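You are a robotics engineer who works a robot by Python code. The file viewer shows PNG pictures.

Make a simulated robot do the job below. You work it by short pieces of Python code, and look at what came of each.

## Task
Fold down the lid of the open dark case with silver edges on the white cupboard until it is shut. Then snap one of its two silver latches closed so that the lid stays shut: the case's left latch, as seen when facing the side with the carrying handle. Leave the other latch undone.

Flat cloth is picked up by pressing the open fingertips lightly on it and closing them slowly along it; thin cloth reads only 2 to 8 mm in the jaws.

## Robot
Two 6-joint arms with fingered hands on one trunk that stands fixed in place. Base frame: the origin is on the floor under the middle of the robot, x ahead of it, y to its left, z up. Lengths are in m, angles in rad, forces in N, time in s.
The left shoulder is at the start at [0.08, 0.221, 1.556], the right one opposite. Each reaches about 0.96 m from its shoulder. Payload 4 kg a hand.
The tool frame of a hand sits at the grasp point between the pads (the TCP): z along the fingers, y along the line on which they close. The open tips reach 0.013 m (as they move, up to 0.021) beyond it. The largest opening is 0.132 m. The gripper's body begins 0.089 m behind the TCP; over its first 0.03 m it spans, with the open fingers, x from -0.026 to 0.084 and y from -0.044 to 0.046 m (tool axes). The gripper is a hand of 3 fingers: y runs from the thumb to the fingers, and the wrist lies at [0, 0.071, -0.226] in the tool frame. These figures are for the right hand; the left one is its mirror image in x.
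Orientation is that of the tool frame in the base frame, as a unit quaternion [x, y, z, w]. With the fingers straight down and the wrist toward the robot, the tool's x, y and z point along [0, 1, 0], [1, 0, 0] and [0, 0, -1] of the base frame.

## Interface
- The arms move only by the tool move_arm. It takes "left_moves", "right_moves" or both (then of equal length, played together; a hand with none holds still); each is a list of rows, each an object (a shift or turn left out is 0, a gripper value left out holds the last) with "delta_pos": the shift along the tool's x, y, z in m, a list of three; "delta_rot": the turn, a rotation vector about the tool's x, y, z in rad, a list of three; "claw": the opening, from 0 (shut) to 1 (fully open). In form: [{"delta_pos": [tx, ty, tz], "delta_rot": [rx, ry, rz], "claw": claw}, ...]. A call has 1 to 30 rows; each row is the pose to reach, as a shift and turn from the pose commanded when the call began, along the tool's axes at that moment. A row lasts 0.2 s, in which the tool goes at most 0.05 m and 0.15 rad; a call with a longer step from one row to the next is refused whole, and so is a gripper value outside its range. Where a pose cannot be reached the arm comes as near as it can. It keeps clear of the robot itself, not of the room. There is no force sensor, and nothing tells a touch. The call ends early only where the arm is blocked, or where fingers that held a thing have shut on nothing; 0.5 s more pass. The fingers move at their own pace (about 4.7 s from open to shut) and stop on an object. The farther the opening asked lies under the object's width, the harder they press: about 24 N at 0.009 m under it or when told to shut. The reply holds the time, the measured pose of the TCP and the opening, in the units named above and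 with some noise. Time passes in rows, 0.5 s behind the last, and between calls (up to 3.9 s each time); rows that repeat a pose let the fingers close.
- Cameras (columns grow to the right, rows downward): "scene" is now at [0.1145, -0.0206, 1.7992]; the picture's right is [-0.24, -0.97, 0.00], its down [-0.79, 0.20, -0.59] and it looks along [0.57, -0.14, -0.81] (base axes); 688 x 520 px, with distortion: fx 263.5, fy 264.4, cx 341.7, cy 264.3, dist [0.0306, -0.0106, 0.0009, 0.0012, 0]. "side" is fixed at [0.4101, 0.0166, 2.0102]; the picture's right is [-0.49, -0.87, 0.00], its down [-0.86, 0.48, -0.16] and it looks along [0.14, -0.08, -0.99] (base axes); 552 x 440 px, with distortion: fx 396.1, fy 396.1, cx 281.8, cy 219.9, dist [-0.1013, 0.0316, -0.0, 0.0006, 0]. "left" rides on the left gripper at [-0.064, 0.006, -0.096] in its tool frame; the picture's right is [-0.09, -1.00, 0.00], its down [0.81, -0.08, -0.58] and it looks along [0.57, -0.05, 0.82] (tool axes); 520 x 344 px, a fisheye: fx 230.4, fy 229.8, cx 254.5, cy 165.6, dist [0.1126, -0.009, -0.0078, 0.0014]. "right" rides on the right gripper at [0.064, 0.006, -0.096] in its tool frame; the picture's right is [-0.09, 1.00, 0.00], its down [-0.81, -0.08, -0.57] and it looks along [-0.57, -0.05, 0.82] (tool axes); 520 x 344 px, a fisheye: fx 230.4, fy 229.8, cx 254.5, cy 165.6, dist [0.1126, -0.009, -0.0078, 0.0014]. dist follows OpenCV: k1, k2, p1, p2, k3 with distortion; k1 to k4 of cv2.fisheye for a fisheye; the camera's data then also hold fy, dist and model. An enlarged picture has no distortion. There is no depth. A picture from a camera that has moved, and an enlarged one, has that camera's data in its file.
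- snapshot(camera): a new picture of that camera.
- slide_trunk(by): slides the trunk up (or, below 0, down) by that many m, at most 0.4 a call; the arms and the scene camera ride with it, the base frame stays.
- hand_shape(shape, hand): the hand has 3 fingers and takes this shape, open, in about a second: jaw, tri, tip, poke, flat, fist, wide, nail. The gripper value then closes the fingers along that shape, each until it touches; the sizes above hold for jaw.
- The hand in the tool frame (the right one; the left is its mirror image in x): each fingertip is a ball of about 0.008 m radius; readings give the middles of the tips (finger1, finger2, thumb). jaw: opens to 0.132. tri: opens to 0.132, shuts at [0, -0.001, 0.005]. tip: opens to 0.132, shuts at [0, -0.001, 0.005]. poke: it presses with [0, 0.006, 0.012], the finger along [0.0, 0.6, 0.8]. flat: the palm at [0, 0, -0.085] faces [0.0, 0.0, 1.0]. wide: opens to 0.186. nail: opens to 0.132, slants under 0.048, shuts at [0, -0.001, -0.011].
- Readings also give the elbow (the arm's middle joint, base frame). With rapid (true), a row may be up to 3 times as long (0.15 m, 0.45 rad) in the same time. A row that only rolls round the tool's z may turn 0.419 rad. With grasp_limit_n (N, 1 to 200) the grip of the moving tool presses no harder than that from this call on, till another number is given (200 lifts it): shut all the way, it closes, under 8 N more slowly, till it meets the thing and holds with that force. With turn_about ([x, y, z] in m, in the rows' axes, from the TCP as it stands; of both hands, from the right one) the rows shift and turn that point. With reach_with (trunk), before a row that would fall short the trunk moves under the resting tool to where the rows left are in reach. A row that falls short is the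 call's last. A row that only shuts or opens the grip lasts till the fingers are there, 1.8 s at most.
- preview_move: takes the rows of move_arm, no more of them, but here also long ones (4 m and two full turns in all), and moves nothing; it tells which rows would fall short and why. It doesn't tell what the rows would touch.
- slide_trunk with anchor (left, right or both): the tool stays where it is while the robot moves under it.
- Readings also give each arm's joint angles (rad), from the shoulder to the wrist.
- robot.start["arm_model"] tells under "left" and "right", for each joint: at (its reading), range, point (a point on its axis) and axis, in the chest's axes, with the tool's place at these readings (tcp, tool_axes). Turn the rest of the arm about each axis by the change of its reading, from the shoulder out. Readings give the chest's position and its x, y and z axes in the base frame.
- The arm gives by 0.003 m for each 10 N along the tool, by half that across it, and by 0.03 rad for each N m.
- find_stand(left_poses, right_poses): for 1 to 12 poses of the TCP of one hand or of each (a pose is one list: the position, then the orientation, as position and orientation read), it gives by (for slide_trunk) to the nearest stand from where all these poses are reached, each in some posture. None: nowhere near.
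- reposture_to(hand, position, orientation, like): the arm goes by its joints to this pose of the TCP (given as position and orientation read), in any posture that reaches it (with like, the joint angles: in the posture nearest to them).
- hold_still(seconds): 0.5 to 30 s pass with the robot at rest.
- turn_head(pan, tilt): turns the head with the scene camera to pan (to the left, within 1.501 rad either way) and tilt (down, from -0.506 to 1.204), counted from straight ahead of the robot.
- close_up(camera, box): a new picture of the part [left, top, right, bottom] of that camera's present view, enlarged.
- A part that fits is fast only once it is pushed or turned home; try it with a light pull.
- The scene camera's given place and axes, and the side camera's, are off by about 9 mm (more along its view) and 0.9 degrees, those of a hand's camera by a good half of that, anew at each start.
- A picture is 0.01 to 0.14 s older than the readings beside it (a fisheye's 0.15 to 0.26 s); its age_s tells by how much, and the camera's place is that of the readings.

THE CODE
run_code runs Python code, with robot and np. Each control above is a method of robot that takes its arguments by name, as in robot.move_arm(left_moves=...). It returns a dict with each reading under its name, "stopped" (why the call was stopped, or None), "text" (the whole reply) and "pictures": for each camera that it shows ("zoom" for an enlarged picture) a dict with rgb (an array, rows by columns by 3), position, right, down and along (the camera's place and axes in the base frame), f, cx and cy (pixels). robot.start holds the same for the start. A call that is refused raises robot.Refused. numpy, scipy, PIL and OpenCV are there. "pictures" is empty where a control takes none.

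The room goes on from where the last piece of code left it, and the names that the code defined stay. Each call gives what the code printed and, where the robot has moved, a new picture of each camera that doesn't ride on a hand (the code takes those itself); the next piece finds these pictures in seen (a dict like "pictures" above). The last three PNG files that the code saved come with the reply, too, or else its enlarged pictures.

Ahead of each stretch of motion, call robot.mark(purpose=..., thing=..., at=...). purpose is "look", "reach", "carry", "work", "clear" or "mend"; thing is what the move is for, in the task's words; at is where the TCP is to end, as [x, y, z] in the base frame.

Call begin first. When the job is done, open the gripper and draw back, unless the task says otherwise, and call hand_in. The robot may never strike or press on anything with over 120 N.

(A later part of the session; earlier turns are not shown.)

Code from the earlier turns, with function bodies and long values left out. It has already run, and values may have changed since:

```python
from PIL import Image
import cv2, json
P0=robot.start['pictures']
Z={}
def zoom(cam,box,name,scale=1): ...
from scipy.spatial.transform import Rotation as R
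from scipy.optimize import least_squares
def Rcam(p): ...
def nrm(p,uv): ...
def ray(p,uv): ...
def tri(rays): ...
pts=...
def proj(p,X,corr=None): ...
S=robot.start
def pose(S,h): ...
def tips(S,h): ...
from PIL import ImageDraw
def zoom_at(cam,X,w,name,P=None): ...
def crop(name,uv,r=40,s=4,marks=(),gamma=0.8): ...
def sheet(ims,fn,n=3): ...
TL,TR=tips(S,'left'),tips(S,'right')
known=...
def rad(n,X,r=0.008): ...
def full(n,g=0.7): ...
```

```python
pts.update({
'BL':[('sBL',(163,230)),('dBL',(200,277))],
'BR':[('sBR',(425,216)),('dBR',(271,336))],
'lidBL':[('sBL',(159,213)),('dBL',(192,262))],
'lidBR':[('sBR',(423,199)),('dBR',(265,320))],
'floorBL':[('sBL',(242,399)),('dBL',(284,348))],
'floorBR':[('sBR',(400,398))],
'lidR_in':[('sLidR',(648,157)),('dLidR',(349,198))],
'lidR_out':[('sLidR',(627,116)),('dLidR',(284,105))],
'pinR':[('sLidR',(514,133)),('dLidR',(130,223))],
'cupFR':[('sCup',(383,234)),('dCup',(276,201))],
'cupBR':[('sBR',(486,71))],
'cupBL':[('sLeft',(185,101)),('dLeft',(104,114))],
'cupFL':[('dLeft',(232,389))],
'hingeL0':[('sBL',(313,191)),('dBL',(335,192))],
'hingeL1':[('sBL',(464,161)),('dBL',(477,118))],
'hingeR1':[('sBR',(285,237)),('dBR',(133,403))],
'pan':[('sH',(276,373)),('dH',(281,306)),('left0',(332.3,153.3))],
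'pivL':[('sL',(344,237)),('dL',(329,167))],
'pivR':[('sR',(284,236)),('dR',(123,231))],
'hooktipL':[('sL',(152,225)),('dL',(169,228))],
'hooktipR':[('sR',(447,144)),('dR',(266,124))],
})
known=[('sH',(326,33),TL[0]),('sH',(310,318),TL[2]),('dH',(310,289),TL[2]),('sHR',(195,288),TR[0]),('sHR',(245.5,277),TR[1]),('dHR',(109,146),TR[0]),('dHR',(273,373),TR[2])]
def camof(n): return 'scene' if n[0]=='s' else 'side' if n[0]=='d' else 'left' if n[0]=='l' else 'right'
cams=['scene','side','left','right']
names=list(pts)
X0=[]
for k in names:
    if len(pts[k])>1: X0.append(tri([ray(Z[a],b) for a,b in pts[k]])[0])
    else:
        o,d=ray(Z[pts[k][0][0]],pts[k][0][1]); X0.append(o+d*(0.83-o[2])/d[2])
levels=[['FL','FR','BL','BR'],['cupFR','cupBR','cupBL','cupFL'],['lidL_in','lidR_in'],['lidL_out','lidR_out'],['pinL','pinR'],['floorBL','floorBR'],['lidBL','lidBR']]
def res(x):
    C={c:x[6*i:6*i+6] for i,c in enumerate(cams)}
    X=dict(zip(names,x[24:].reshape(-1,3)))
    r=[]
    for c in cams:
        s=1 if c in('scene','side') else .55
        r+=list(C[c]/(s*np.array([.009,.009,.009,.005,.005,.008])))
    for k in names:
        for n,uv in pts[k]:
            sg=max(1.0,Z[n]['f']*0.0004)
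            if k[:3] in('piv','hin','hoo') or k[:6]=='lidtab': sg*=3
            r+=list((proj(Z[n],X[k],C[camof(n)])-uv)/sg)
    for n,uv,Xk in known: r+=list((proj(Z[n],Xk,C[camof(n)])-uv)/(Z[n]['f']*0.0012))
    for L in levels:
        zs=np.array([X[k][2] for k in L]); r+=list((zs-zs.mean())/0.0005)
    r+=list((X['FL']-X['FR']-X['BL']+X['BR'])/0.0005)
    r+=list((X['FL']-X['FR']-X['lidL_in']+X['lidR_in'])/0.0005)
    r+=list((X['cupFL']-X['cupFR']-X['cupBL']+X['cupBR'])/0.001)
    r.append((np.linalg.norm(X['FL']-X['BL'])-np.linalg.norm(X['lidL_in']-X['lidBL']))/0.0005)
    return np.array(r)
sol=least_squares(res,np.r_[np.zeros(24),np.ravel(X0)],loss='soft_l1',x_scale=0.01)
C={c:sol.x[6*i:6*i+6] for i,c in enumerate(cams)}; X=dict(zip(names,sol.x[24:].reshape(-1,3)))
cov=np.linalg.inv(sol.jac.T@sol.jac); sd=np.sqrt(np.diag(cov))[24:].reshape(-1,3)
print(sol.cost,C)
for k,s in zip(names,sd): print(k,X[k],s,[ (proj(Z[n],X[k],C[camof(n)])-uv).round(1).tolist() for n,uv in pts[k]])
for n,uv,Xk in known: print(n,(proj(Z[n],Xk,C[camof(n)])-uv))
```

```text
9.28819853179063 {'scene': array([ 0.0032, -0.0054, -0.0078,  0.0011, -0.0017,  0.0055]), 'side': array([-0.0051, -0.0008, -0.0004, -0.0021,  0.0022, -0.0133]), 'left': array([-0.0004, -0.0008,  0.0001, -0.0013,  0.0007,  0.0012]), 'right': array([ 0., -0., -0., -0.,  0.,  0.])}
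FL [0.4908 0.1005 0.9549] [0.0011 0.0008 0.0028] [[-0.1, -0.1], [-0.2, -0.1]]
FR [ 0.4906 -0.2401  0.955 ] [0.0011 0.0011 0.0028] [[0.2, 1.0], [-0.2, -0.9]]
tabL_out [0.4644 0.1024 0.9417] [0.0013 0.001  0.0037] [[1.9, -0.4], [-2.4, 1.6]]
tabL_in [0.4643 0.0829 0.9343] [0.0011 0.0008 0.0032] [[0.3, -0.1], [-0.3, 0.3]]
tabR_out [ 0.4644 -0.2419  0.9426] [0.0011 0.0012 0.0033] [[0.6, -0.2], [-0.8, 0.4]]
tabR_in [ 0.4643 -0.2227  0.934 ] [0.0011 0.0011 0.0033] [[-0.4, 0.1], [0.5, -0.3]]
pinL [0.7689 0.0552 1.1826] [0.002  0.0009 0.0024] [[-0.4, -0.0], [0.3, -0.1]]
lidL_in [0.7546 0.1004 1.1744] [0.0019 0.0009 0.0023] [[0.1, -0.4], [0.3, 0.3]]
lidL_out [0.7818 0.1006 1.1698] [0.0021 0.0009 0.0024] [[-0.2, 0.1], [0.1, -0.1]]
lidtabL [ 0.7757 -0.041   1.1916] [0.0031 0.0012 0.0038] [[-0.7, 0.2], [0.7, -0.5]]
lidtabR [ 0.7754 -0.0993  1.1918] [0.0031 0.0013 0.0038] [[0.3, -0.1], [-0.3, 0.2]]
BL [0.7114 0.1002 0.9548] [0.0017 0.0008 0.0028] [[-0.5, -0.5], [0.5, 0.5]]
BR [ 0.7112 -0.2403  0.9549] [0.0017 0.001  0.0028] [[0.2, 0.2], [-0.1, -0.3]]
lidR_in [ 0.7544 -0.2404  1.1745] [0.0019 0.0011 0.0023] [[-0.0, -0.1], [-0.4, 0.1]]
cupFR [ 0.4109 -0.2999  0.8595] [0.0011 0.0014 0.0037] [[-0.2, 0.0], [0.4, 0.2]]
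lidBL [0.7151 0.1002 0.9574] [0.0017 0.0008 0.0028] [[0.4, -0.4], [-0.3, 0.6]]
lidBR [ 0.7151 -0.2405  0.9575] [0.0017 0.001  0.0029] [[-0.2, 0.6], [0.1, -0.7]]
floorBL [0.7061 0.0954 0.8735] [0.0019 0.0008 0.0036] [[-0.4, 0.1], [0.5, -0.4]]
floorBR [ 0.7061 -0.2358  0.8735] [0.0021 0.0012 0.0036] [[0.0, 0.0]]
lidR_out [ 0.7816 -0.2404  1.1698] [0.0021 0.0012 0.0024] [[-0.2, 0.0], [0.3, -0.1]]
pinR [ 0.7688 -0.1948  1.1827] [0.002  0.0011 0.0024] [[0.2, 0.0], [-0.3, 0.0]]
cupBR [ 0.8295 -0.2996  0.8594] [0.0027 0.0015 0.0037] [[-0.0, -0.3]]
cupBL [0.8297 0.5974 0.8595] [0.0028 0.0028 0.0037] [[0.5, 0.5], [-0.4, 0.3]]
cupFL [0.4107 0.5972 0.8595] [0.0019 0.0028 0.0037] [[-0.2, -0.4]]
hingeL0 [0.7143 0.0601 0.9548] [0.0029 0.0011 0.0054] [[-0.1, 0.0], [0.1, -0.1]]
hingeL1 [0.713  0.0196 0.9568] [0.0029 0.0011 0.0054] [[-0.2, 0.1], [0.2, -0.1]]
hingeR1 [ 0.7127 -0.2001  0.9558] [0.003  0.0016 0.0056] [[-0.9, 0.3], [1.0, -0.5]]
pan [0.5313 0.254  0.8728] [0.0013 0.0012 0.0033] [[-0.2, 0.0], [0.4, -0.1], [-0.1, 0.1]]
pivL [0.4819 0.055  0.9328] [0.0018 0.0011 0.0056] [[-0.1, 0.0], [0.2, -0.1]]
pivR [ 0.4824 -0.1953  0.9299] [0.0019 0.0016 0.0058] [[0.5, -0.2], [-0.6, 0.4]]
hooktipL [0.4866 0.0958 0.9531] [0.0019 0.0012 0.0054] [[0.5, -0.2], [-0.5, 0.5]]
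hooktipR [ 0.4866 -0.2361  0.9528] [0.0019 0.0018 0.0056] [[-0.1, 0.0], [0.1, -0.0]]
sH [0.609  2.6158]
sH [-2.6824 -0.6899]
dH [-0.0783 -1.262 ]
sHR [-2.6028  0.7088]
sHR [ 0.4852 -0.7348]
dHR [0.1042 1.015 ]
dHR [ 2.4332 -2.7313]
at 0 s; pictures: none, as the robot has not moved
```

```python
def cray(p,uv,corr):
    Rc=Rcam(p);o=np.array(p['position'])+Rc@corr[3:6]; Rc=Rc@R.from_rotvec(corr[:3]).as_matrix()
    return o,Rc@nrm(p,uv)
def onplane(p,uv,corr,ax,val):
    o,d=cray(p,uv,corr); return o+d*(val-o[ax])/d[ax]
for uv in [(228,318),(303,441),(360,441),(400,441)]: print('skirt',onplane(Z['dCup'],uv,C['side'],2,0),onplane(Z['dCup'],uv,C['side'],2,0.08))
print('corner',onplane(Z['right0'],(319,48),C['right'],2,0),onplane(Z['right0'],(329,53),C['right'],2,0.08))
for uv in [(473,0),(440,110),(415,205)]:
    print([onplane(P0['scene'],uv,C['scene'],0,x) for x in (0.84,0.87)])
for uv in [(385,0),(335,150)]:
    print([onplane(P0['side'],uv,C['side'],0,x) for x in (0.84,0.87)])
AM=S['arm_model']
def chest(St): return np.array(St['chest position']),np.array(St['chest axes']).T
def fk(h,q,St=S,full=False):
    m=AM[h]; Rm=np.eye(3); t=np.zeros(3); P=[]
    for i in range(7):
        a=np.array(m['axis'][i]);p=np.array(m['point'][i]); P.append(Rm@p+t)
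        if np.linalg.norm(a)<.5: continue
        Ri=R.from_rotvec(a/np.linalg.norm(a)*(q[i]-m['at'][i])).as_matrix()
        t=t+Rm@(p-Ri@p); Rm=Rm@Ri
    c,Mc=chest(St)
    T=np.array(m['tool_axes']).T
    out=(c+Mc@(Rm@np.array(m['tcp'])+t),R.from_matrix(Mc@Rm@T).as_matrix())
    return out+(c+np.array(P)@Mc.T,) if full else out
idx=[0,1,3,4,5,6]
def ik(h,p,M,q0,St=S):
    rg=np.array(AM[h]['range'])[idx]
    def f(x):
        q=np.zeros(7);q[idx]=x; a,B=fk(h,q,St)
        return np.r_[a-p,0.3*R.from_matrix(B@M.T).as_rotvec()]
    s=least_squares(f,np.clip(np.array(q0)[idx],rg[:,0]+1e-4,rg[:,1]-1e-4),bounds=(rg[:,0],rg[:,1]))
    q=np.zeros(7);q[idx]=s.x; return q,np.linalg.norm(s.fun)
print(fk('right',S['right_joint angles']),fk('left',S['left_joint angles']))
H=np.array([0.7135,-0.070,0.9555])
def lidax(a):
    a=np.radians(a); return np.array([-np.cos(a),0,np.sin(a)]),np.array([np.sin(a),0,np.cos(a)])
u,w=lidax(100.3)
for k in ['lidL_in','lidL_out','lidBL','pinL','lidtabL','lidtabR']: print(k,(X[k]-H)@u,(X[k]-H)@w)
def lidpose(a,rel=0,uu=0.236,ww=0.020,flip=True):
    u,w=lidax(a); u2,w2=lidax(a+rel)
    z=-u2; y=-w2 if flip else w2
    return H+uu*u+ww*w-0.005*z, np.c_[np.cross(y,z),y,z]
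for q7 in (2.5,-2.5):
    q=np.array([-.2,.9,0,.4,0,-.8,q7])
    for a in range(100,-1,-10):
        q,e=ik('right',*lidpose(a),q); print(a,q,round(e,4))
```

```text
skirt [ 0.3773 -0.4874  0.    ] [ 0.3785 -0.4673  0.08  ]
skirt [ 0.3102 -0.4878  0.    ] [ 0.3141 -0.4677  0.08  ]
skirt [ 0.2971 -0.5112  0.    ] [ 0.3014 -0.4902  0.08  ]
skirt [ 0.2878 -0.5276  0.    ] [ 0.2925 -0.5059  0.08  ]
corner [ 0.8391 -0.4721  0.    ] [ 0.8603 -0.4828  0.08  ]
[array([ 0.84  , -0.4916,  1.6594]), array([ 0.87  , -0.5111,  1.6537])]
[array([ 0.84  , -0.4886,  1.4352]), array([ 0.87  , -0.508 ,  1.4202])]
[array([ 0.84  , -0.4991,  1.0795]), array([ 0.87  , -0.5189,  1.0497])]
[array([ 0.84  , -0.4904,  1.247 ]), array([ 0.87  , -0.5259,  1.1932])]
[array([ 0.84  , -0.521 ,  0.1677]), array([ 0.87  , -0.5586,  0.0391])]
(array([ 0.5643, -0.3994,  0.9442]), array([[ 0.0011,  1.    ,  0.001 ],
       [ 1.    , -0.0011,  0.0011],
       [ 0.0011,  0.001 , -1.    ]])) (array([0.5975, 0.2205, 0.9432]), array([[ 0.   ,  1.   ,  0.002],
       [ 1.   , -0.   ,  0.   ],
       [ 0.   ,  0.002, -1.   ]]))
lidL_in 0.22273532937760127 0.0012790032074202274
lidL_out 0.2230597868556876 0.028916946497485777
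lidBL 0.002140636776580215 0.0012741591112700528
pinL 0.23335611148374577 0.013920896557632314
lidtabL 0.243383274553931 0.019025631241654455
lidtabR 0.24357986642034818 0.018618384412089482
100 [-0.1356  1.355   0.      0.0349  0.1823 -0.8925  3.002 ] 0.0834
90 [-0.1456  1.3478  0.      0.0349  0.1852 -0.8368  3.002 ] 0.118
80 [-0.1579  1.3249  0.      0.0349  0.1895 -0.7571  3.002 ] 0.1697
70 [-0.1737  1.2793  0.      0.0349  0.1966 -0.6344  3.002 ] 0.2246
60 [-0.1971  1.19    0.      0.0349  0.2115 -0.4078  3.002 ] 0.2762
50 [-0.7079  0.845   0.      0.0349  1.1904  1.2573  2.1511] 0.2563
40 [-0.7346  0.6165  0.      0.0349  0.8675  1.5548  2.5619] 0.2323
30 [-0.7402  0.4917  0.      0.0349  0.7437  1.7395  2.7278] 0.1911
20 [-0.7469  0.4113  0.      0.0349  0.6831  1.8691  2.8088] 0.1405
10 [-0.7467  0.3558  0.      0.0349  0.6392  1.9647  2.8541] 0.0838
0 [-0.7281  0.2948  0.      0.0865  0.5809  2.0071  2.8637] 0.0244
100 [-0.2235  1.0208  0.      0.7528 -0.1163 -1.2629 -2.9118] 0.0
90 [-0.2536  0.7357  0.      1.2985 -0.1656 -1.3549 -2.9098] 0.0
80 [-0.2919  0.5199  0.      1.6355 -0.2299 -1.3108 -2.8907] 0.0
70 [-0.3404  0.3127  0.      1.8722 -0.3176 -1.1819 -2.8423] 0.0
60 [-0.4008  0.1041  0.      2.0203 -0.4566 -0.981  -2.7309] 0.0
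50 [-0.4734 -0.093   0.      2.0737 -0.723  -0.7454 -2.4776] 0.0
40 [-0.5549 -0.2484  0.      2.0273 -1.2488 -0.5887 -1.9522] 0.0
30 [-0.6366 -0.3334  0.      1.8856 -1.882  -0.6621 -1.3111] 0.0
20 [-0.7035 -0.3367  0.      1.6554 -2.2688 -0.9163 -0.91  ] 0.0
10 [-0.7394 -0.2552  0.      1.3271 -2.4772 -1.2421 -0.6754] 0.0
0 [-0.7342 -0.0527  0.      0.8097 -2.6009 -1.6474 -0.4797] 0.0
at 0 s; pictures: none, as the robot has not moved
```

```python
from scipy.spatial.transform import Slerp
M0=np.array([[0,1,0],[1,0,0],[0,0,-1.]])
cmd={'right':(np.array(S['right_position']),M0.copy()),'left':(np.array(S['left_position']),M0.copy())}
def rows(h,poses,claws=None):
    p0,R0=cmd[h]; out=[]
    for i,(p,M) in enumerate(poses):
        r={'delta_pos':(R0.T@(p-p0)).tolist(),'delta_rot':R.from_matrix(R0.T@M).as_rotvec().tolist()}
        if claws is not None: r['claw']=float(claws[i] if np.ndim(claws) else claws)
        out.append(r)
    return out
def steps(h,poses):
    P=[cmd[h]]+list(poses)
    return max(np.linalg.norm(a[0]-b[0]) for a,b in zip(P,P[1:])),max(R.from_matrix(a[1].T@b[1]).magnitude() for a,b in zip(P,P[1:]))
def ease(n,a=0.15):
    t=np.linspace(0,1,2001); v=np.minimum(1,np.minimum(t,1-t)/a+0.1); s=np.cumsum(v); s=(s-s[0])/(s[-1]-s[0])
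    return np.interp(np.arange(1,n+1)/n,t,s)
def bez(P,s):
    P=[np.array(p,float) for p in P]
    while len(P)>1: P=[(1-s)*a+s*b for a,b in zip(P,P[1:])]
    return P[0]
pre=lidpose(100.3,rel=-5,uu=0.280,ww=0.021)
qs=np.array(S['right_joint angles']); qe,e=ik('right',*pre,[-.22,1.1,0,.6,-.1,-1.2,-2.9]); print(pre,qe,e)
path=[];q=qs.copy()
E0=R.from_matrix(M0@fk('right',qs)[1].T).as_rotvec()
for s in ease(27):
    M=R.from_rotvec(E0*(1-s)).as_matrix()@fk('right',qs+(qe-qs)*s)[1]
    p=bez([cmd['right'][0],[0.585,-0.35,1.12],[0.66,-0.17,1.26],pre[0]],s)
    path.append((p,M)); q,e=ik('right',p,M,q)
    print(p,M[:,2],'wr',fk('right',q,full=True)[2][5],q.round(2),round(e,4))
print(steps('right',path))
print(robot.preview_move(right_moves=rows('right',path))['text'])
```

```text
(array([ 0.7847, -0.07  ,  1.2322]), array([[ 0.    , -0.9957, -0.0924],
       [-1.    , -0.    , -0.    ],
       [ 0.    ,  0.0924, -0.9957]])) [-0.2266  1.0074  0.      0.8962 -0.1325 -1.3122 -2.9202] 8.732887856694054e-09
[ 0.5702 -0.3982  0.947 ] [ 0.0113  0.0133 -0.9998] wr [ 0.6383 -0.3994  1.1733] [ 0.31  0.66  0.    0.69 -0.22 -2.01 -0.36] 0.0001
[ 0.5712 -0.3949  0.9575] [ 0.0334  0.0415 -0.9986] wr [ 0.639  -0.4009  1.1802] [ 0.31  0.66  0.    0.72 -0.23 -2.01 -0.44] 0.007
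[ 0.5731 -0.3894  0.9734] [ 0.0629  0.0851 -0.9944] wr [ 0.6386 -0.4024  1.1912] [ 0.31  0.64  0.    0.78 -0.24 -2.01 -0.55] 0.0162
[ 0.576  -0.3811  0.9939] [ 0.0938  0.143  -0.9853] wr [ 0.6354 -0.4026  1.2068] [ 0.32  0.61  0.    0.88 -0.25 -2.01 -0.69] 0.0256
[ 0.5798 -0.3712  1.015 ] [ 0.1162  0.2032 -0.9722] wr [ 0.6299 -0.4003  1.2245] [ 0.31  0.58  0.    0.99 -0.26 -2.01 -0.84] 0.0323
[ 0.5842 -0.3603  1.0356] [ 0.1281  0.2611 -0.9568] wr [ 0.6248 -0.3958  1.2433] [ 0.31  0.55  0.    1.09 -0.26 -2.01 -0.98] 0.0361
[ 0.5891 -0.3484  1.0554] [ 0.1299  0.3154 -0.94  ] wr [ 0.622  -0.3894  1.2626] [ 0.3   0.54  0.    1.17 -0.25 -2.01 -1.11] 0.0377
[ 0.5947 -0.3356  1.0746] [ 0.1221  0.3647 -0.9231] wr [ 0.6217 -0.3814  1.2819] [ 0.29  0.53  0.    1.24 -0.25 -2.01 -1.24] 0.0374
[ 0.6009 -0.322   1.0929] [ 0.1058  0.4078 -0.9069] wr [ 0.6237 -0.3718  1.3012] [ 0.27  0.54  0.    1.29 -0.24 -2.01 -1.36] 0.0357
[ 0.6077 -0.3077  1.1104] [ 0.082   0.4437 -0.8924] wr [ 0.6277 -0.3604  1.3204] [ 0.25  0.55  0.    1.32 -0.23 -2.01 -1.47] 0.0326
[ 0.6151 -0.2928  1.1271] [ 0.0521  0.4714 -0.8804] wr [ 0.6332 -0.3474  1.3396] [ 0.22  0.57  0.    1.35 -0.22 -2.01 -1.57] 0.0283
[ 0.6231 -0.2774  1.1427] [ 0.0176  0.4903 -0.8714] wr [ 0.6395 -0.3327  1.3588] [ 0.2   0.59  0.    1.37 -0.21 -2.01 -1.67] 0.0226
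[ 0.6317 -0.2616  1.1574] [-0.0198  0.4998 -0.8659] wr [ 0.6462 -0.3164  1.378 ] [ 0.17  0.62  0.    1.38 -0.2  -2.01 -1.77] 0.0156
[ 0.6409 -0.2455  1.171 ] [-0.0582  0.4998 -0.8642] wr [ 0.6529 -0.2985  1.3971] [ 0.13  0.64  0.    1.39 -0.19 -2.01 -1.86] 0.0071
[ 0.6506 -0.2292  1.1835] [-0.0959  0.4901 -0.8664] wr [ 0.6598 -0.2799  1.4142] [ 0.1   0.67  0.    1.39 -0.18 -2.   -1.95] 0.0
[ 0.661  -0.2127  1.1948] [-0.1311  0.4711 -0.8723] wr [ 0.6689 -0.2613  1.426 ] [ 0.07  0.71  0.    1.36 -0.17 -1.96 -2.05] 0.0
[ 0.6719 -0.1962  1.2048] [-0.1621  0.4433 -0.8816] wr [ 0.6781 -0.2417  1.4368] [ 0.03  0.74  0.    1.33 -0.16 -1.91 -2.14] 0.0
[ 0.6833 -0.1798  1.2135] [-0.1873  0.4073 -0.8939] wr [ 0.6871 -0.2214  1.4463] [ 0.    0.78  0.    1.3  -0.15 -1.86 -2.23] 0.0
[ 0.6954 -0.1635  1.2209] [-0.2051  0.3641 -0.9085] wr [ 0.6957 -0.2004  1.4545] [-0.03  0.81  0.    1.26 -0.15 -1.8  -2.32] 0.0
[ 0.708  -0.1475  1.2269] [-0.2145  0.3146 -0.9246] wr [ 0.7038 -0.179   1.4612] [-0.07  0.84  0.    1.21 -0.14 -1.74 -2.41] 0.0
[ 0.7211 -0.1318  1.2314] [-0.2144  0.2603 -0.9414] wr [ 0.7112 -0.1576  1.4662] [-0.1   0.88  0.    1.16 -0.14 -1.67 -2.51] 0.0
[ 0.7348 -0.1166  1.2343] [-0.2042  0.2023 -0.9578] wr [ 0.718  -0.1364  1.4693] [-0.13  0.91  0.    1.11 -0.14 -1.6  -2.6 ] 0.0
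[ 0.749  -0.1019  1.2357] [-0.1833  0.1421 -0.9727] wr [ 0.724  -0.1156  1.4704] [-0.16  0.94  0.    1.05 -0.13 -1.52 -2.69] 0.0
[ 0.763  -0.0886  1.2354] [-0.1537  0.0844 -0.9845] wr [ 0.729  -0.0965  1.4693] [-0.19  0.97  0.    0.99 -0.13 -1.44 -2.78] 0.0
[ 0.7739 -0.0789  1.2342] [-0.125   0.041  -0.9913] wr [ 0.7323 -0.0827  1.467 ] [-0.21  0.99  0.    0.94 -0.13 -1.38 -2.85] 0.0
[ 0.7812 -0.0728  1.2329] [-0.1034  0.0131 -0.9946] wr [ 0.7343 -0.074   1.4647] [-0.22  1.    0.    0.91 -0.13 -1.33 -2.9 ] 0.0
[ 0.7847 -0.07    1.2322] [-0.0924 -0.     -0.9957] wr [ 0.7352 -0.07    1.4634] [-0.23  1.01  0.    0.9  -0.13 -1.31 -2.92] 0.0
(np.float64(0.023691965124079346), 0.13948334023741)
right hand would fall short: row 1, 2, 3, 4, 5, 6, 7, 8, 9, 10, 11, 12, 13, 14, 15, 16, 17, 18, 19, 20, 21, 27 (row 1: joint 5 at its end (1 is at the shoulder); short by 0.004 m and 0.017 rad; another posture of the arm reaches the last pose; with reach_with the robot looks for a place from which the rows are in reach)
right fingertips at the last pose, as now bent (base frame): [[0.708, -0.081, 1.236], [0.708, -0.057, 1.236], [0.856, -0.069, 1.223]]
at 0 s; pictures: scene, side
```

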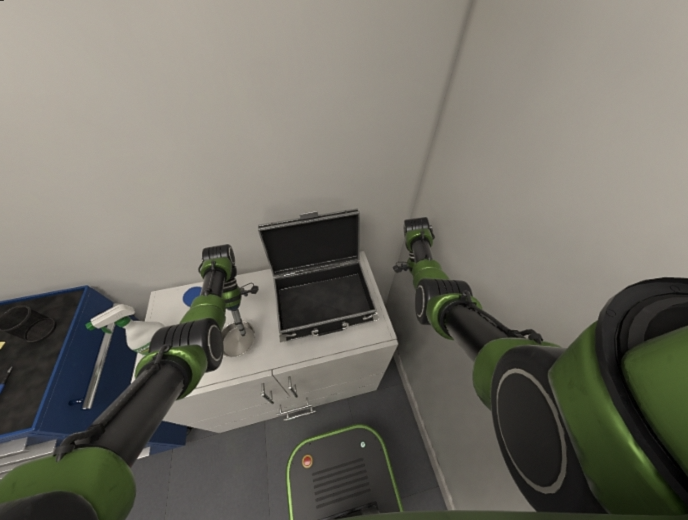

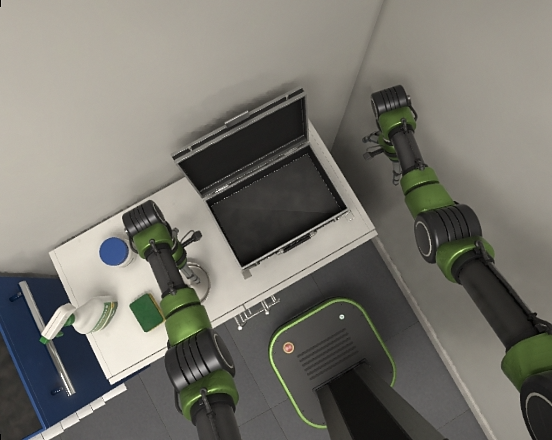

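```python
def lidpose(a,rel=0,uu=0.236,ww=0.021,lean=0,yaw=0,dy=0):
    u,w=lidax(a); u2,w2=lidax(a+rel)
    z=-u2; y=-w2
    M=np.c_[np.cross(y,z),y,z]@R.from_rotvec(np.radians([0,lean,yaw])).as_matrix()
    return H+np.array([0,dy,0])+uu*u+ww*w-0.005*M[:,2],M
for kw in [dict(),dict(lean=5),dict(lean=-5),dict(yaw=3),dict(yaw=-3),dict(dy=0.005)]:
    print(kw,ik('right',*lidpose(100.3,rel=-3,uu=0.28,**kw),qe))
def boxd(P,lo,hi): return np.linalg.norm(np.maximum(0,np.maximum(np.array(lo)-P,P-np.array(hi))),axis=-1)
def spheres(h,p,M,gap):
    sx=1 if h=='right' else -1; g=gap/2+0.008
    L=[(0.012,g,0.005,.009),(-0.012,g,0.005,.009),(0,-g,0.005,.009),(0.014,max(g,.05),-0.04,.014),(-0.014,max(g,.05),-0.04,.014),(0,-max(g,.04),-0.04,.014),(0,0,-0.115,.046),(0,0.025,-0.17,.042),(0,0.071,-0.226,.058),(sx*0.068,0.006,-0.103,.022)]
    L=np.array(L); return p+L[:,:3]@M.T,L[:,3]
def clear(h,p,M,gap,a=100.3):
    P,r=spheres(h,p,M,gap); u,w=lidax(a); Q=np.c_[(P-H)@u,P[:,1],(P-H)@w]
    return dict(lid=(boxd(Q,[0,-.24,0],[.234,.10,.029])-r).min(),tab=(boxd(Q,[.22,-.10,.017],[.245,-.04,.025])-r).min(),base=(boxd(P,[.49,-.24,.86],[.712,.10,.955])-r).min(),back=(0.85-P[:,0]-r).min(),right=(P[:,1]+0.495-r).min())
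def fmt(d): return ' '.join(f'{k} {v:.3f}' for k,v in d.items())
```

```text
{} (array([-0.2239,  1.0433,  0.    ,  0.8286, -0.1241, -1.3145, -2.9207]), np.float64(1.9228027886647725e-13))
{'lean': 5} (array([-0.2525,  1.0642,  0.    ,  0.7839, -0.208 , -1.31  , -2.9274]), np.float64(9.141463496115372e-10))
{'lean': -5} (array([-0.1949,  1.0238,  0.    ,  0.8654, -0.0403, -1.3145, -2.9115]), np.float64(3.404991364007495e-14))
{'yaw': 3} (array([-0.2292,  1.0475,  0.    ,  0.8201, -0.1608, -1.3192, -2.8663]), np.float64(2.1708353507859684e-12))
{'yaw': -3} (array([-0.2186,  1.0401,  0.    ,  0.835 , -0.0869, -1.3107, -2.9751]), np.float64(1.6002652659729917e-08))
{'dy': 0.005} (array([-0.231 ,  1.0485,  0.    ,  0.8183, -0.1282, -1.3102, -2.913 ]), np.float64(3.976585490984397e-13))
at 0 s; pictures: none, as the robot has not moved
```

```python
pre=lidpose(100.3,rel=-3,uu=0.280,yaw=3)
qe,e=ik('right',*pre,qe)
q1=qs+np.array([-0.08,0.12,0,0.40,0.02,0.30,-0.8]); q2=qe+np.array([0.22,-0.06,0,0.18,-0.02,-0.15,0.85])
dp0=cmd['right'][0]-fk('right',qs)[0]
path=[];N=28; claws=[]
for i,s in enumerate(ease(N,0.08)):
    q=bez([qs,q1,q2,qe],s); p,M,J=fk('right',q,full=True)
    M=R.from_rotvec(E0*(1-s)).as_matrix()@M; p=p+dp0*(1-s)
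    path.append((p,M)); c=max(0.30,1-0.7*(i+1)/19); claws.append(c)
    print(p,J[5],q[5].round(2),fmt(clear('right',p,M,min(1,c+.1)*.132)))
print(steps('right',path))
print(robot.preview_move(right_moves=rows('right',path,claws))['text'])
```

```text
[ 0.5799 -0.3983  0.9474] [ 0.6384 -0.399   1.1773] -2.01 lid 0.134 tab 0.266 base 0.111 back 0.148 right 0.038
[ 0.6031 -0.3946  0.9613] [ 0.6468 -0.3968  1.1948] -1.98 lid 0.129 tab 0.262 base 0.121 back 0.140 right 0.040
[ 0.6312 -0.3881  0.9803] [ 0.6568 -0.3927  1.2168] -1.95 lid 0.115 tab 0.256 base 0.118 back 0.130 right 0.044
[ 0.6568 -0.3799  1.0001] [ 0.666  -0.3874  1.238 ] -1.91 lid 0.099 tab 0.250 base 0.114 back 0.114 right 0.050
[ 0.68   -0.37    1.0204] [ 0.6744 -0.381   1.2585] -1.88 lid 0.084 tab 0.244 base 0.118 back 0.095 right 0.056
[ 0.7008 -0.3586  1.0408] [ 0.6822 -0.3735  1.2782] -1.85 lid 0.068 tab 0.223 base 0.127 back 0.080 right 0.064
[ 0.719  -0.346   1.0609] [ 0.6895 -0.3649  1.2969] -1.82 lid 0.052 tab 0.203 base 0.141 back 0.067 right 0.072
[ 0.735  -0.3323  1.0804] [ 0.6962 -0.3554  1.3148] -1.79 lid 0.035 tab 0.185 base 0.150 back 0.057 right 0.082
[ 0.7486 -0.3177  1.0991] [ 0.7024 -0.345   1.3317] -1.76 lid 0.019 tab 0.165 base 0.152 back 0.050 right 0.092
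[ 0.7602 -0.3025  1.1168] [ 0.7082 -0.3338  1.3476] -1.73 lid 0.003 tab 0.145 base 0.158 back 0.045 right 0.103
[ 0.7697 -0.2868  1.1334] [ 0.7135 -0.3218  1.3626] -1.7 lid -0.009 tab 0.128 base 0.167 back 0.042 right 0.115
[ 0.7775 -0.2709  1.1488] [ 0.7185 -0.3091  1.3766] -1.67 lid -0.009 tab 0.113 base 0.179 back 0.041 right 0.128
[ 0.7837 -0.2549  1.1628] [ 0.7231 -0.2958  1.3896] -1.64 lid -0.009 tab 0.099 base 0.191 back 0.040 right 0.141
[ 0.7884 -0.239   1.1754] [ 0.7273 -0.2818  1.4017] -1.61 lid -0.001 tab 0.086 base 0.204 back 0.041 right 0.155
[ 0.7918 -0.2233  1.1868] [ 0.7311 -0.2673  1.4127] -1.59 lid 0.008 tab 0.074 base 0.217 back 0.036 right 0.170
[ 0.7941 -0.2079  1.1968] [ 0.7346 -0.2523  1.4228] -1.56 lid 0.014 tab 0.063 base 0.230 back 0.029 right 0.185
[ 0.7955 -0.1929  1.2055] [ 0.7377 -0.2369  1.4319] -1.53 lid 0.019 tab 0.053 base 0.242 back 0.023 right 0.200
[ 0.7962 -0.1784  1.2129] [ 0.7404 -0.221   1.4399] -1.51 lid 0.025 tab 0.045 base 0.252 back 0.018 right 0.216
[ 0.7962 -0.1644  1.2191] [ 0.7426 -0.2047  1.447 ] -1.49 lid 0.029 tab 0.039 base 0.261 back 0.013 right 0.232
[ 0.7956 -0.151   1.2243] [ 0.7445 -0.1882  1.453 ] -1.46 lid 0.032 tab 0.034 base 0.267 back 0.010 right 0.245
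[ 0.7947 -0.1381  1.2283] [ 0.7459 -0.1713  1.458 ] -1.44 lid 0.035 tab 0.033 base 0.269 back 0.007 right 0.256
[ 0.7935 -0.1257  1.2313] [ 0.7468 -0.1543  1.462 ] -1.42 lid 0.037 tab 0.034 base 0.271 back 0.005 right 0.267
[ 0.7921 -0.1139  1.2333] [ 0.7472 -0.1371  1.4648] -1.4 lid 0.038 tab 0.035 base 0.272 back 0.003 right 0.278
[ 0.7904 -0.1025  1.2344] [ 0.7472 -0.1198  1.4666] -1.38 lid 0.039 tab 0.036 base 0.273 back 0.002 right 0.291
[ 0.7887 -0.0916  1.2346] [ 0.7466 -0.1024  1.4673] -1.36 lid 0.039 tab 0.036 base 0.272 back 0.002 right 0.305
[ 0.7869 -0.0811  1.2339] [ 0.7455 -0.0851  1.4668] -1.34 lid 0.038 tab 0.036 base 0.272 back 0.003 right 0.319
[ 0.7855 -0.0732  1.2328] [ 0.7442 -0.0718  1.4657] -1.32 lid 0.038 tab 0.036 base 0.271 back 0.004 right 0.330
[ 0.7849 -0.07    1.2322] [ 0.7436 -0.0663  1.465 ] -1.32 lid 0.037 tab 0.036 base 0.270 back 0.005 right 0.335
(np.float64(0.03449751361742501), 0.12821748685725853)
every row is in reach
right fingertips at the last pose, as now bent (base frame): [[0.708, -0.077, 1.239], [0.709, -0.053, 1.238], [0.856, -0.073, 1.221]]
at 0 s; pictures: scene, side
```

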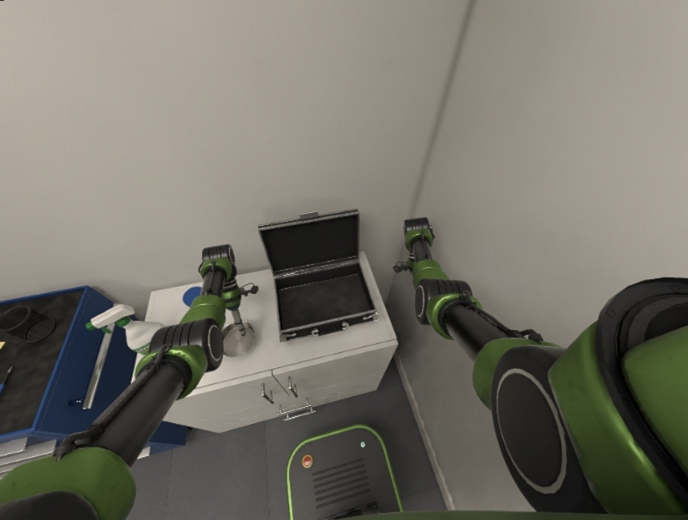

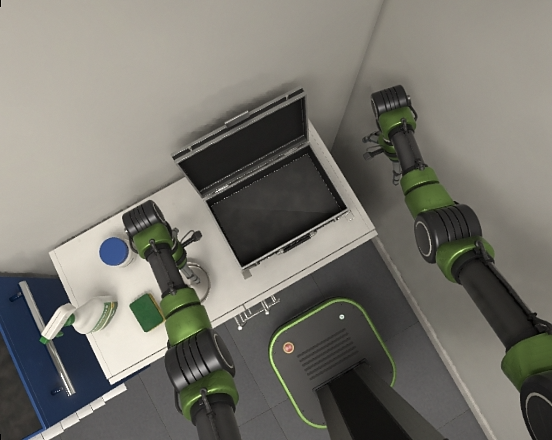

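```python
G0=lidpose(100.3,rel=-12,uu=0.2365,yaw=3)
pre=(G0[0]-0.042*G0[1][:,2],G0[1])
qe,e=ik('right',*pre,qe);print(pre,qe,e)
q1=qs+np.array([0.0,0.05,0,0.95,0.02,0.20,-0.8]); q2=qe+np.array([0.25,-0.14,0,0.50,-0.02,-0.25,0.85])
path=[];N=26; claws=[]
for i,s in enumerate(ease(N,0.12)):
    q=bez([qs,q1,q2,qe],s); p,M,J=fk('right',q,full=True)
    M=R.from_rotvec(E0*(1-s)).as_matrix()@M; p=p+dp0*(1-s)
    path.append((p,M)); c=max(0.28,1-0.72*(i+1)/17); claws.append(c)
    print(p,J[5],q[5].round(2),fmt(clear('right',p,M,min(1,c+.1)*.132)))
print(steps('right',path))
print(robot.preview_move(right_moves=rows('right',path,claws))['text'])
```

```text
(array([ 0.7751, -0.07  ,  1.2314]), array([[-0.0523, -0.9982,  0.0297],
       [-0.9986,  0.0523,  0.    ],
       [-0.0016, -0.0296, -0.9996]])) [-0.2454  0.8732  0.      1.1364 -0.2021 -1.309  -2.8624] 2.3235217523424198e-11
[ 0.582  -0.401   0.9507] [ 0.6385 -0.4009  1.1812] -2.01 lid 0.136 tab 0.268 base 0.114 back 0.148 right 0.036
[ 0.6077 -0.403   0.9711] [ 0.6456 -0.4025  1.2057] -2.0 lid 0.136 tab 0.268 base 0.132 back 0.141 right 0.035
[ 0.6426 -0.4035  1.0039] [ 0.6535 -0.4026  1.2419] -1.97 lid 0.130 tab 0.269 base 0.144 back 0.126 right 0.034
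[ 0.6751 -0.4004  1.0412] [ 0.6587 -0.3998  1.2793] -1.95 lid 0.119 tab 0.260 base 0.160 back 0.098 right 0.037
[ 0.7014 -0.3936  1.0778] [ 0.661  -0.3942  1.3134] -1.92 lid 0.108 tab 0.251 base 0.183 back 0.078 right 0.042
[ 0.7224 -0.3836  1.1127] [ 0.6614 -0.3863  1.344 ] -1.89 lid 0.094 tab 0.236 base 0.202 back 0.064 right 0.047
[ 0.7385 -0.3709  1.145 ] [ 0.6604 -0.3766  1.3711] -1.86 lid 0.077 tab 0.217 base 0.215 back 0.055 right 0.055
[ 0.7507 -0.356   1.174 ] [ 0.6587 -0.3653  1.3948] -1.83 lid 0.061 tab 0.199 base 0.229 back 0.050 right 0.065
[ 0.7596 -0.3394  1.1996] [ 0.6568 -0.3527  1.4153] -1.8 lid 0.055 tab 0.183 base 0.244 back 0.048 right 0.076
[ 0.7659 -0.3216  1.2215] [ 0.655  -0.3392  1.4328] -1.77 lid 0.058 tab 0.170 base 0.258 back 0.049 right 0.090
[ 0.7701 -0.3031  1.2397] [ 0.6536 -0.3249  1.4475] -1.74 lid 0.065 tab 0.158 base 0.272 back 0.051 right 0.104
[ 0.7727 -0.2842  1.2544] [ 0.6529 -0.3098  1.4596] -1.71 lid 0.073 tab 0.147 base 0.284 back 0.055 right 0.120
[ 0.7742 -0.2652  1.2657] [ 0.653  -0.2941  1.4694] -1.68 lid 0.079 tab 0.138 base 0.294 back 0.059 right 0.137
[ 0.7749 -0.2463  1.2738] [ 0.6539 -0.2778  1.477 ] -1.65 lid 0.076 tab 0.129 base 0.303 back 0.054 right 0.154
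[ 0.7751 -0.2277  1.2791] [ 0.6557 -0.2609  1.4827] -1.62 lid 0.076 tab 0.120 base 0.310 back 0.051 right 0.172
[ 0.7751 -0.2095  1.2817] [ 0.6584 -0.2434  1.4865] -1.59 lid 0.080 tab 0.111 base 0.315 back 0.048 right 0.191
[ 0.7749 -0.1917  1.282 ] [ 0.6618 -0.2253  1.4886] -1.56 lid 0.083 tab 0.102 base 0.316 back 0.046 right 0.211
[ 0.7748 -0.1745  1.2802] [ 0.6659 -0.2065  1.4891] -1.52 lid 0.080 tab 0.092 base 0.312 back 0.043 right 0.227
[ 0.7746 -0.1577  1.2766] [ 0.6705 -0.1872  1.488 ] -1.49 lid 0.076 tab 0.082 base 0.307 back 0.041 right 0.240
[ 0.7746 -0.1414  1.2714] [ 0.6754 -0.1672  1.4855] -1.46 lid 0.070 tab 0.072 base 0.301 back 0.036 right 0.253
[ 0.7747 -0.1255  1.2649] [ 0.6805 -0.1467  1.4815] -1.43 lid 0.063 tab 0.064 base 0.294 back 0.032 right 0.268
[ 0.7748 -0.1101  1.2571] [ 0.6857 -0.1256  1.4761] -1.4 lid 0.056 tab 0.056 base 0.286 back 0.028 right 0.284
[ 0.775  -0.0951  1.2484] [ 0.6905 -0.1041  1.4694] -1.36 lid 0.048 tab 0.048 base 0.278 back 0.025 right 0.302
[ 0.7751 -0.082   1.2399] [ 0.6946 -0.0846  1.4624] -1.34 lid 0.040 tab 0.042 base 0.270 back 0.023 right 0.319
[ 0.7751 -0.0737  1.2341] [ 0.6969 -0.072   1.4573] -1.32 lid 0.035 tab 0.037 base 0.265 back 0.022 right 0.330
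[ 0.7751 -0.07    1.2314] [ 0.6979 -0.0663  1.4549] -1.31 lid 0.033 tab 0.035 base 0.263 back 0.022 right 0.335
(np.float64(0.04957409065538575), 0.15899520443778573)
every row is in reach
right fingertips at the last pose, as now bent (base frame): [[0.698, -0.077, 1.226], [0.699, -0.053, 1.226], [0.848, -0.073, 1.231]]
at 0 s; pictures: scene, side
```

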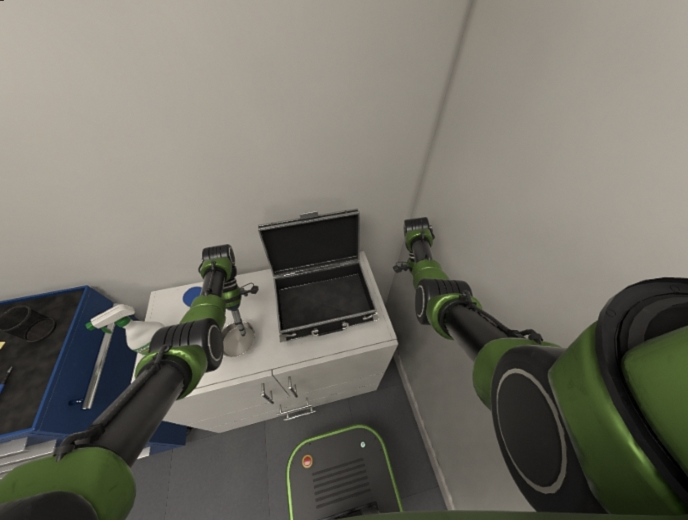

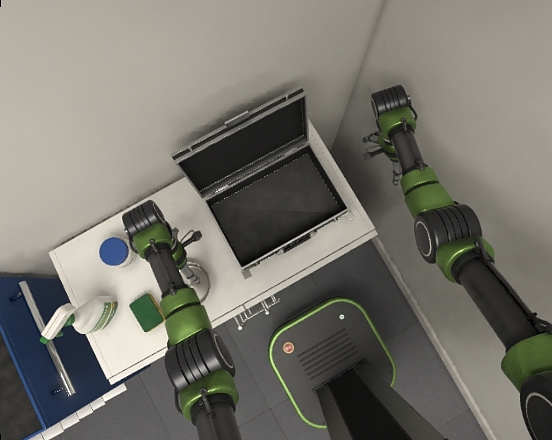

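```python
q1=qs+np.array([-0.04,0.05,0,0.92,0.02,0.22,-0.8]); q2=qe+np.array([0.22,-0.14,0,0.45,-0.02,-0.25,0.85])
path=[];N=29; claws=[]
for i,s in enumerate(ease(N,0.12)):
    q=bez([qs,q1,q2,qe],s); p,M,J=fk('right',q,full=True)
    M=R.from_rotvec(E0*(1-s)).as_matrix()@M; p=p+dp0*(1-s)
    path.append((p,M)); c=max(0.28,1-0.72*(i+1)/18); claws.append(c)
cl=[clear('right',p,M,min(1,c+.1)*.132) for (p,M),c in zip(path,claws)]
mn={k:min(c[k] for c in cl) for k in cl[0]}; print(fmt(mn),steps('right',path))
assert min(mn.values())>0.02
def go(right=None,left=None,rc=None,lc=None,**kw):
    a={}
    if right is not None: a['right_moves']=rows('right',right,rc)
    if left is not None: a['left_moves']=rows('left',left,lc)
    r=robot.move_arm(**a,**kw)
    print(r['text'])
    for h,P in (('right',right),('left',left)):
        if P is not None:
            cmd[h]=P[-1] if r['stopped'] is None else pose(r,h)
            p,M=pose(r,h); print(h,'err',p-P[-1][0],R.from_matrix(M@P[-1][1].T).as_rotvec())
    return r
robot.mark(purpose='reach',thing='lid of the dark case',at=pre[0].tolist())
r=go(right=path,rc=claws); S1=r
p=robot.snapshot(camera='right')['pictures']['right']; Z['right1']=p
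Image.fromarray(p['rgb']).resize((1040,688),Image.LANCZOS).save('right1.png')
```

```text
lid 0.033 tab 0.035 base 0.112 back 0.022 right 0.037 (np.float64(0.04518451530032747), 0.14509270266766075)
clock: 7.2
left_position: [0.6001, 0.2208, 0.9402]
left_orientation: [0.708, 0.707, -0.001, -0.002]
left_finger_gap: 0.1319
left_shape: jaw
left_fingertips: [[-0.0119, 0.0745, 0.0056], [0.0117, 0.0737, 0.0052], [-0.0001, -0.0749, 0.0036]]
left_joint angles: [0.0, 0.681, 0.0, 0.646, 0.0, -2.023, 0.0]
left_elbow: [0.346, 0.2185, 1.2872]
right_position: [0.7734, -0.069, 1.2335]
right_orientation: [-0.687, 0.727, -0.009, 0.01]
right_finger_gap: 0.0361
right_shape: jaw
right_fingertips: [[0.0127, 0.0272, 0.0062], [-0.0123, 0.0267, 0.0055], [0.0002, -0.028, 0.004]]
right_joint angles: [-0.25, 0.857, 0.0, 1.185, -0.206, -1.34, -2.862]
right_elbow: [0.3798, -0.1457, 1.3387]
right joints allow a turn about the tool's z of: [1.396, 0.0]
trunk travel left (down, up): [-0.808, 0.032]
chest position: [0.0057, 0.0006, 1.5558]
chest axes: [[1.0, 0.0, -0.0038], [0.0, 1.0, -0.0004], [0.0038, 0.0004, 1.0]]
head pan, tilt: [-0.246, 0.942]
right err [-0.0017  0.001   0.0021] [ 0.0008  0.0028 -0.0042]
at 7 s; pictures: scene, side, right1.png
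```

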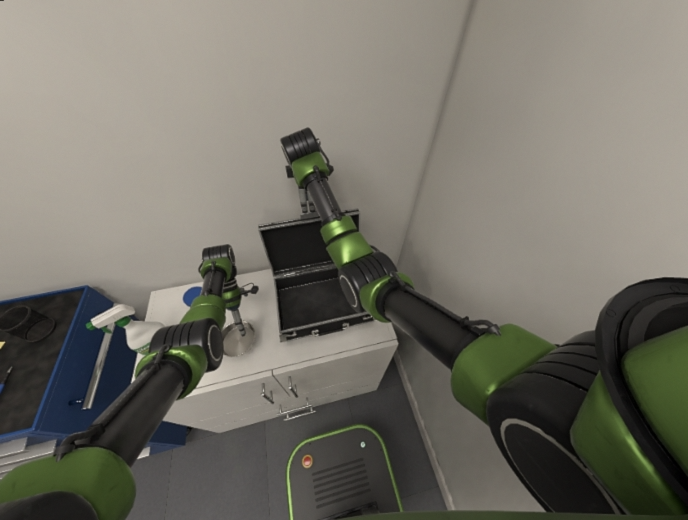

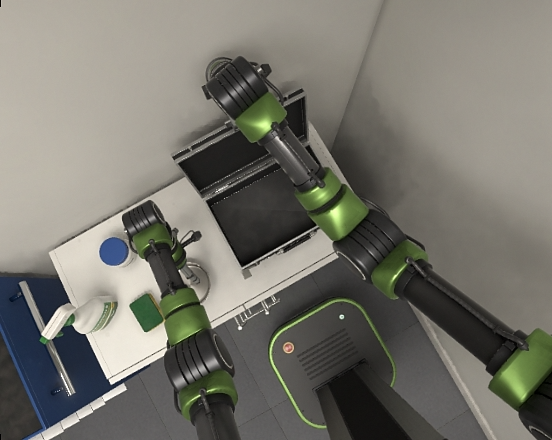

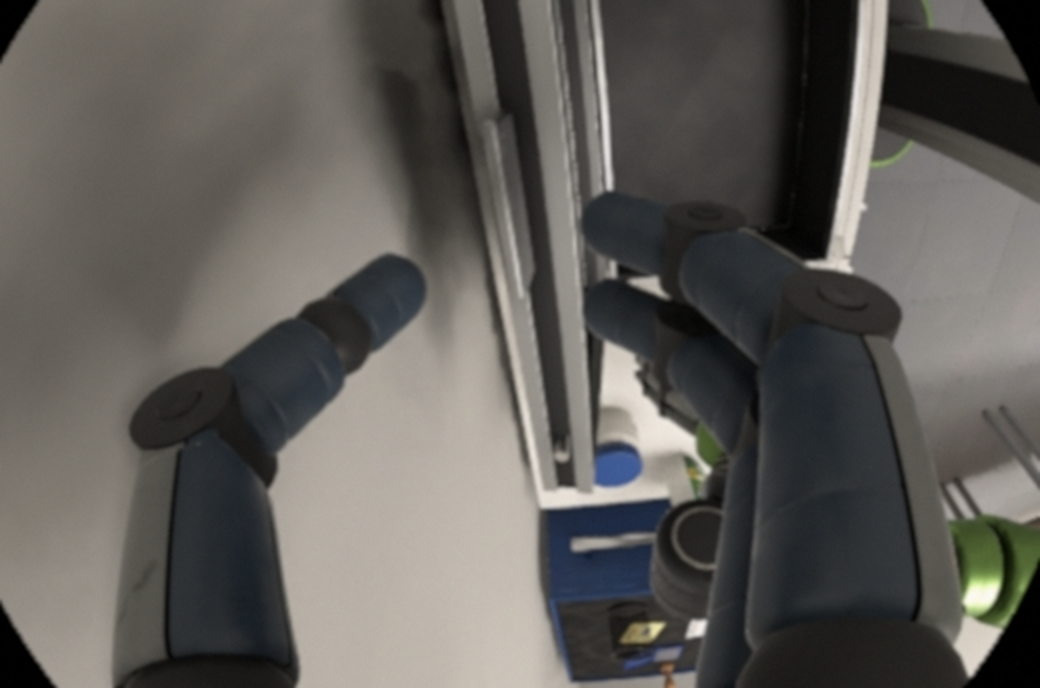

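```python
print(robot.snapshot(camera='scene').keys())
P1=dict(seen)
p=Z['right1']
for k in ['lidtabL','lidtabR','lidL_in','lidL_out','pinL','FL','BL','cupBL']: print(k,proj(p,X[k])*2)
T1=tips(S1,'right');print(T1,proj(p,T1)*2)
pp,MM=pose(S1,'right')
for uv in [(180,403),(131,425),(843,293),(900,310)]:
    o,d=ray(p,np.array(uv)/2); o=MM.T@(o-pp); d=MM.T@d
    xx=0.011 if uv[0]<500 else 0.024
    q=o+d*(xx-o[0])/d[0]; print(uv,q,pp+MM@q)
zoom('scene',[280,180,340,225],'sG')
print(proj(Z['sG'],T1,C['scene']),proj(Z['sG'],np.array([X['lidtabL'],X['lidtabR']]),C['scene']))
zoom('right',[170,30,450,270],'rG')
zoom('side',[190,45,290,125],'dG')
```

```text
dict_keys(['stopped', 'text', 'taken', 'pictures'])
lidtabL [513.0319 318.7596]
lidtabR [485.9867 159.3071]
lidL_in [584.3138 498.2079]
lidL_out [537.8126 495.6583]
pinL [554.0361 463.9761]
FL [820.247  273.7337]
BL [606.101  295.3062]
cupBL [537.7222 510.0723]
[[ 0.7457 -0.0801  1.2265]
 [ 0.7476 -0.0552  1.2273]
 [ 0.8014 -0.0708  1.2303]] [[606.9153 254.664 ]
 [603.4673 337.2695]
 [398.6679 318.2469]]
(180, 403) [ 0.011  -0.0651 -0.038 ] [ 0.8367 -0.0837  1.2732]
(131, 425) [ 0.011  -0.0747 -0.0444] [ 0.8461 -0.0842  1.2798]
(843, 293) [ 0.024   0.0619 -0.0361] [ 0.7093 -0.0895  1.2679]
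(900, 310) [ 0.024   0.0698 -0.0425] [ 0.7012 -0.089   1.274 ]
sG (516, 688, 3) 3023.3 707.5 963.7
[[374.9433 345.1196]
 [283.1203 353.0646]
 [307.0751 208.4359]] [[232.7442 388.8958]
 [433.3203 356.2181]]
rG (520, 520, 3) 333.9 137.5 295.3
dG (443, 552, 3) 2092.2 502.7 947.0
at 7 s; pictures: sG.png, rG.png, dG.png
```

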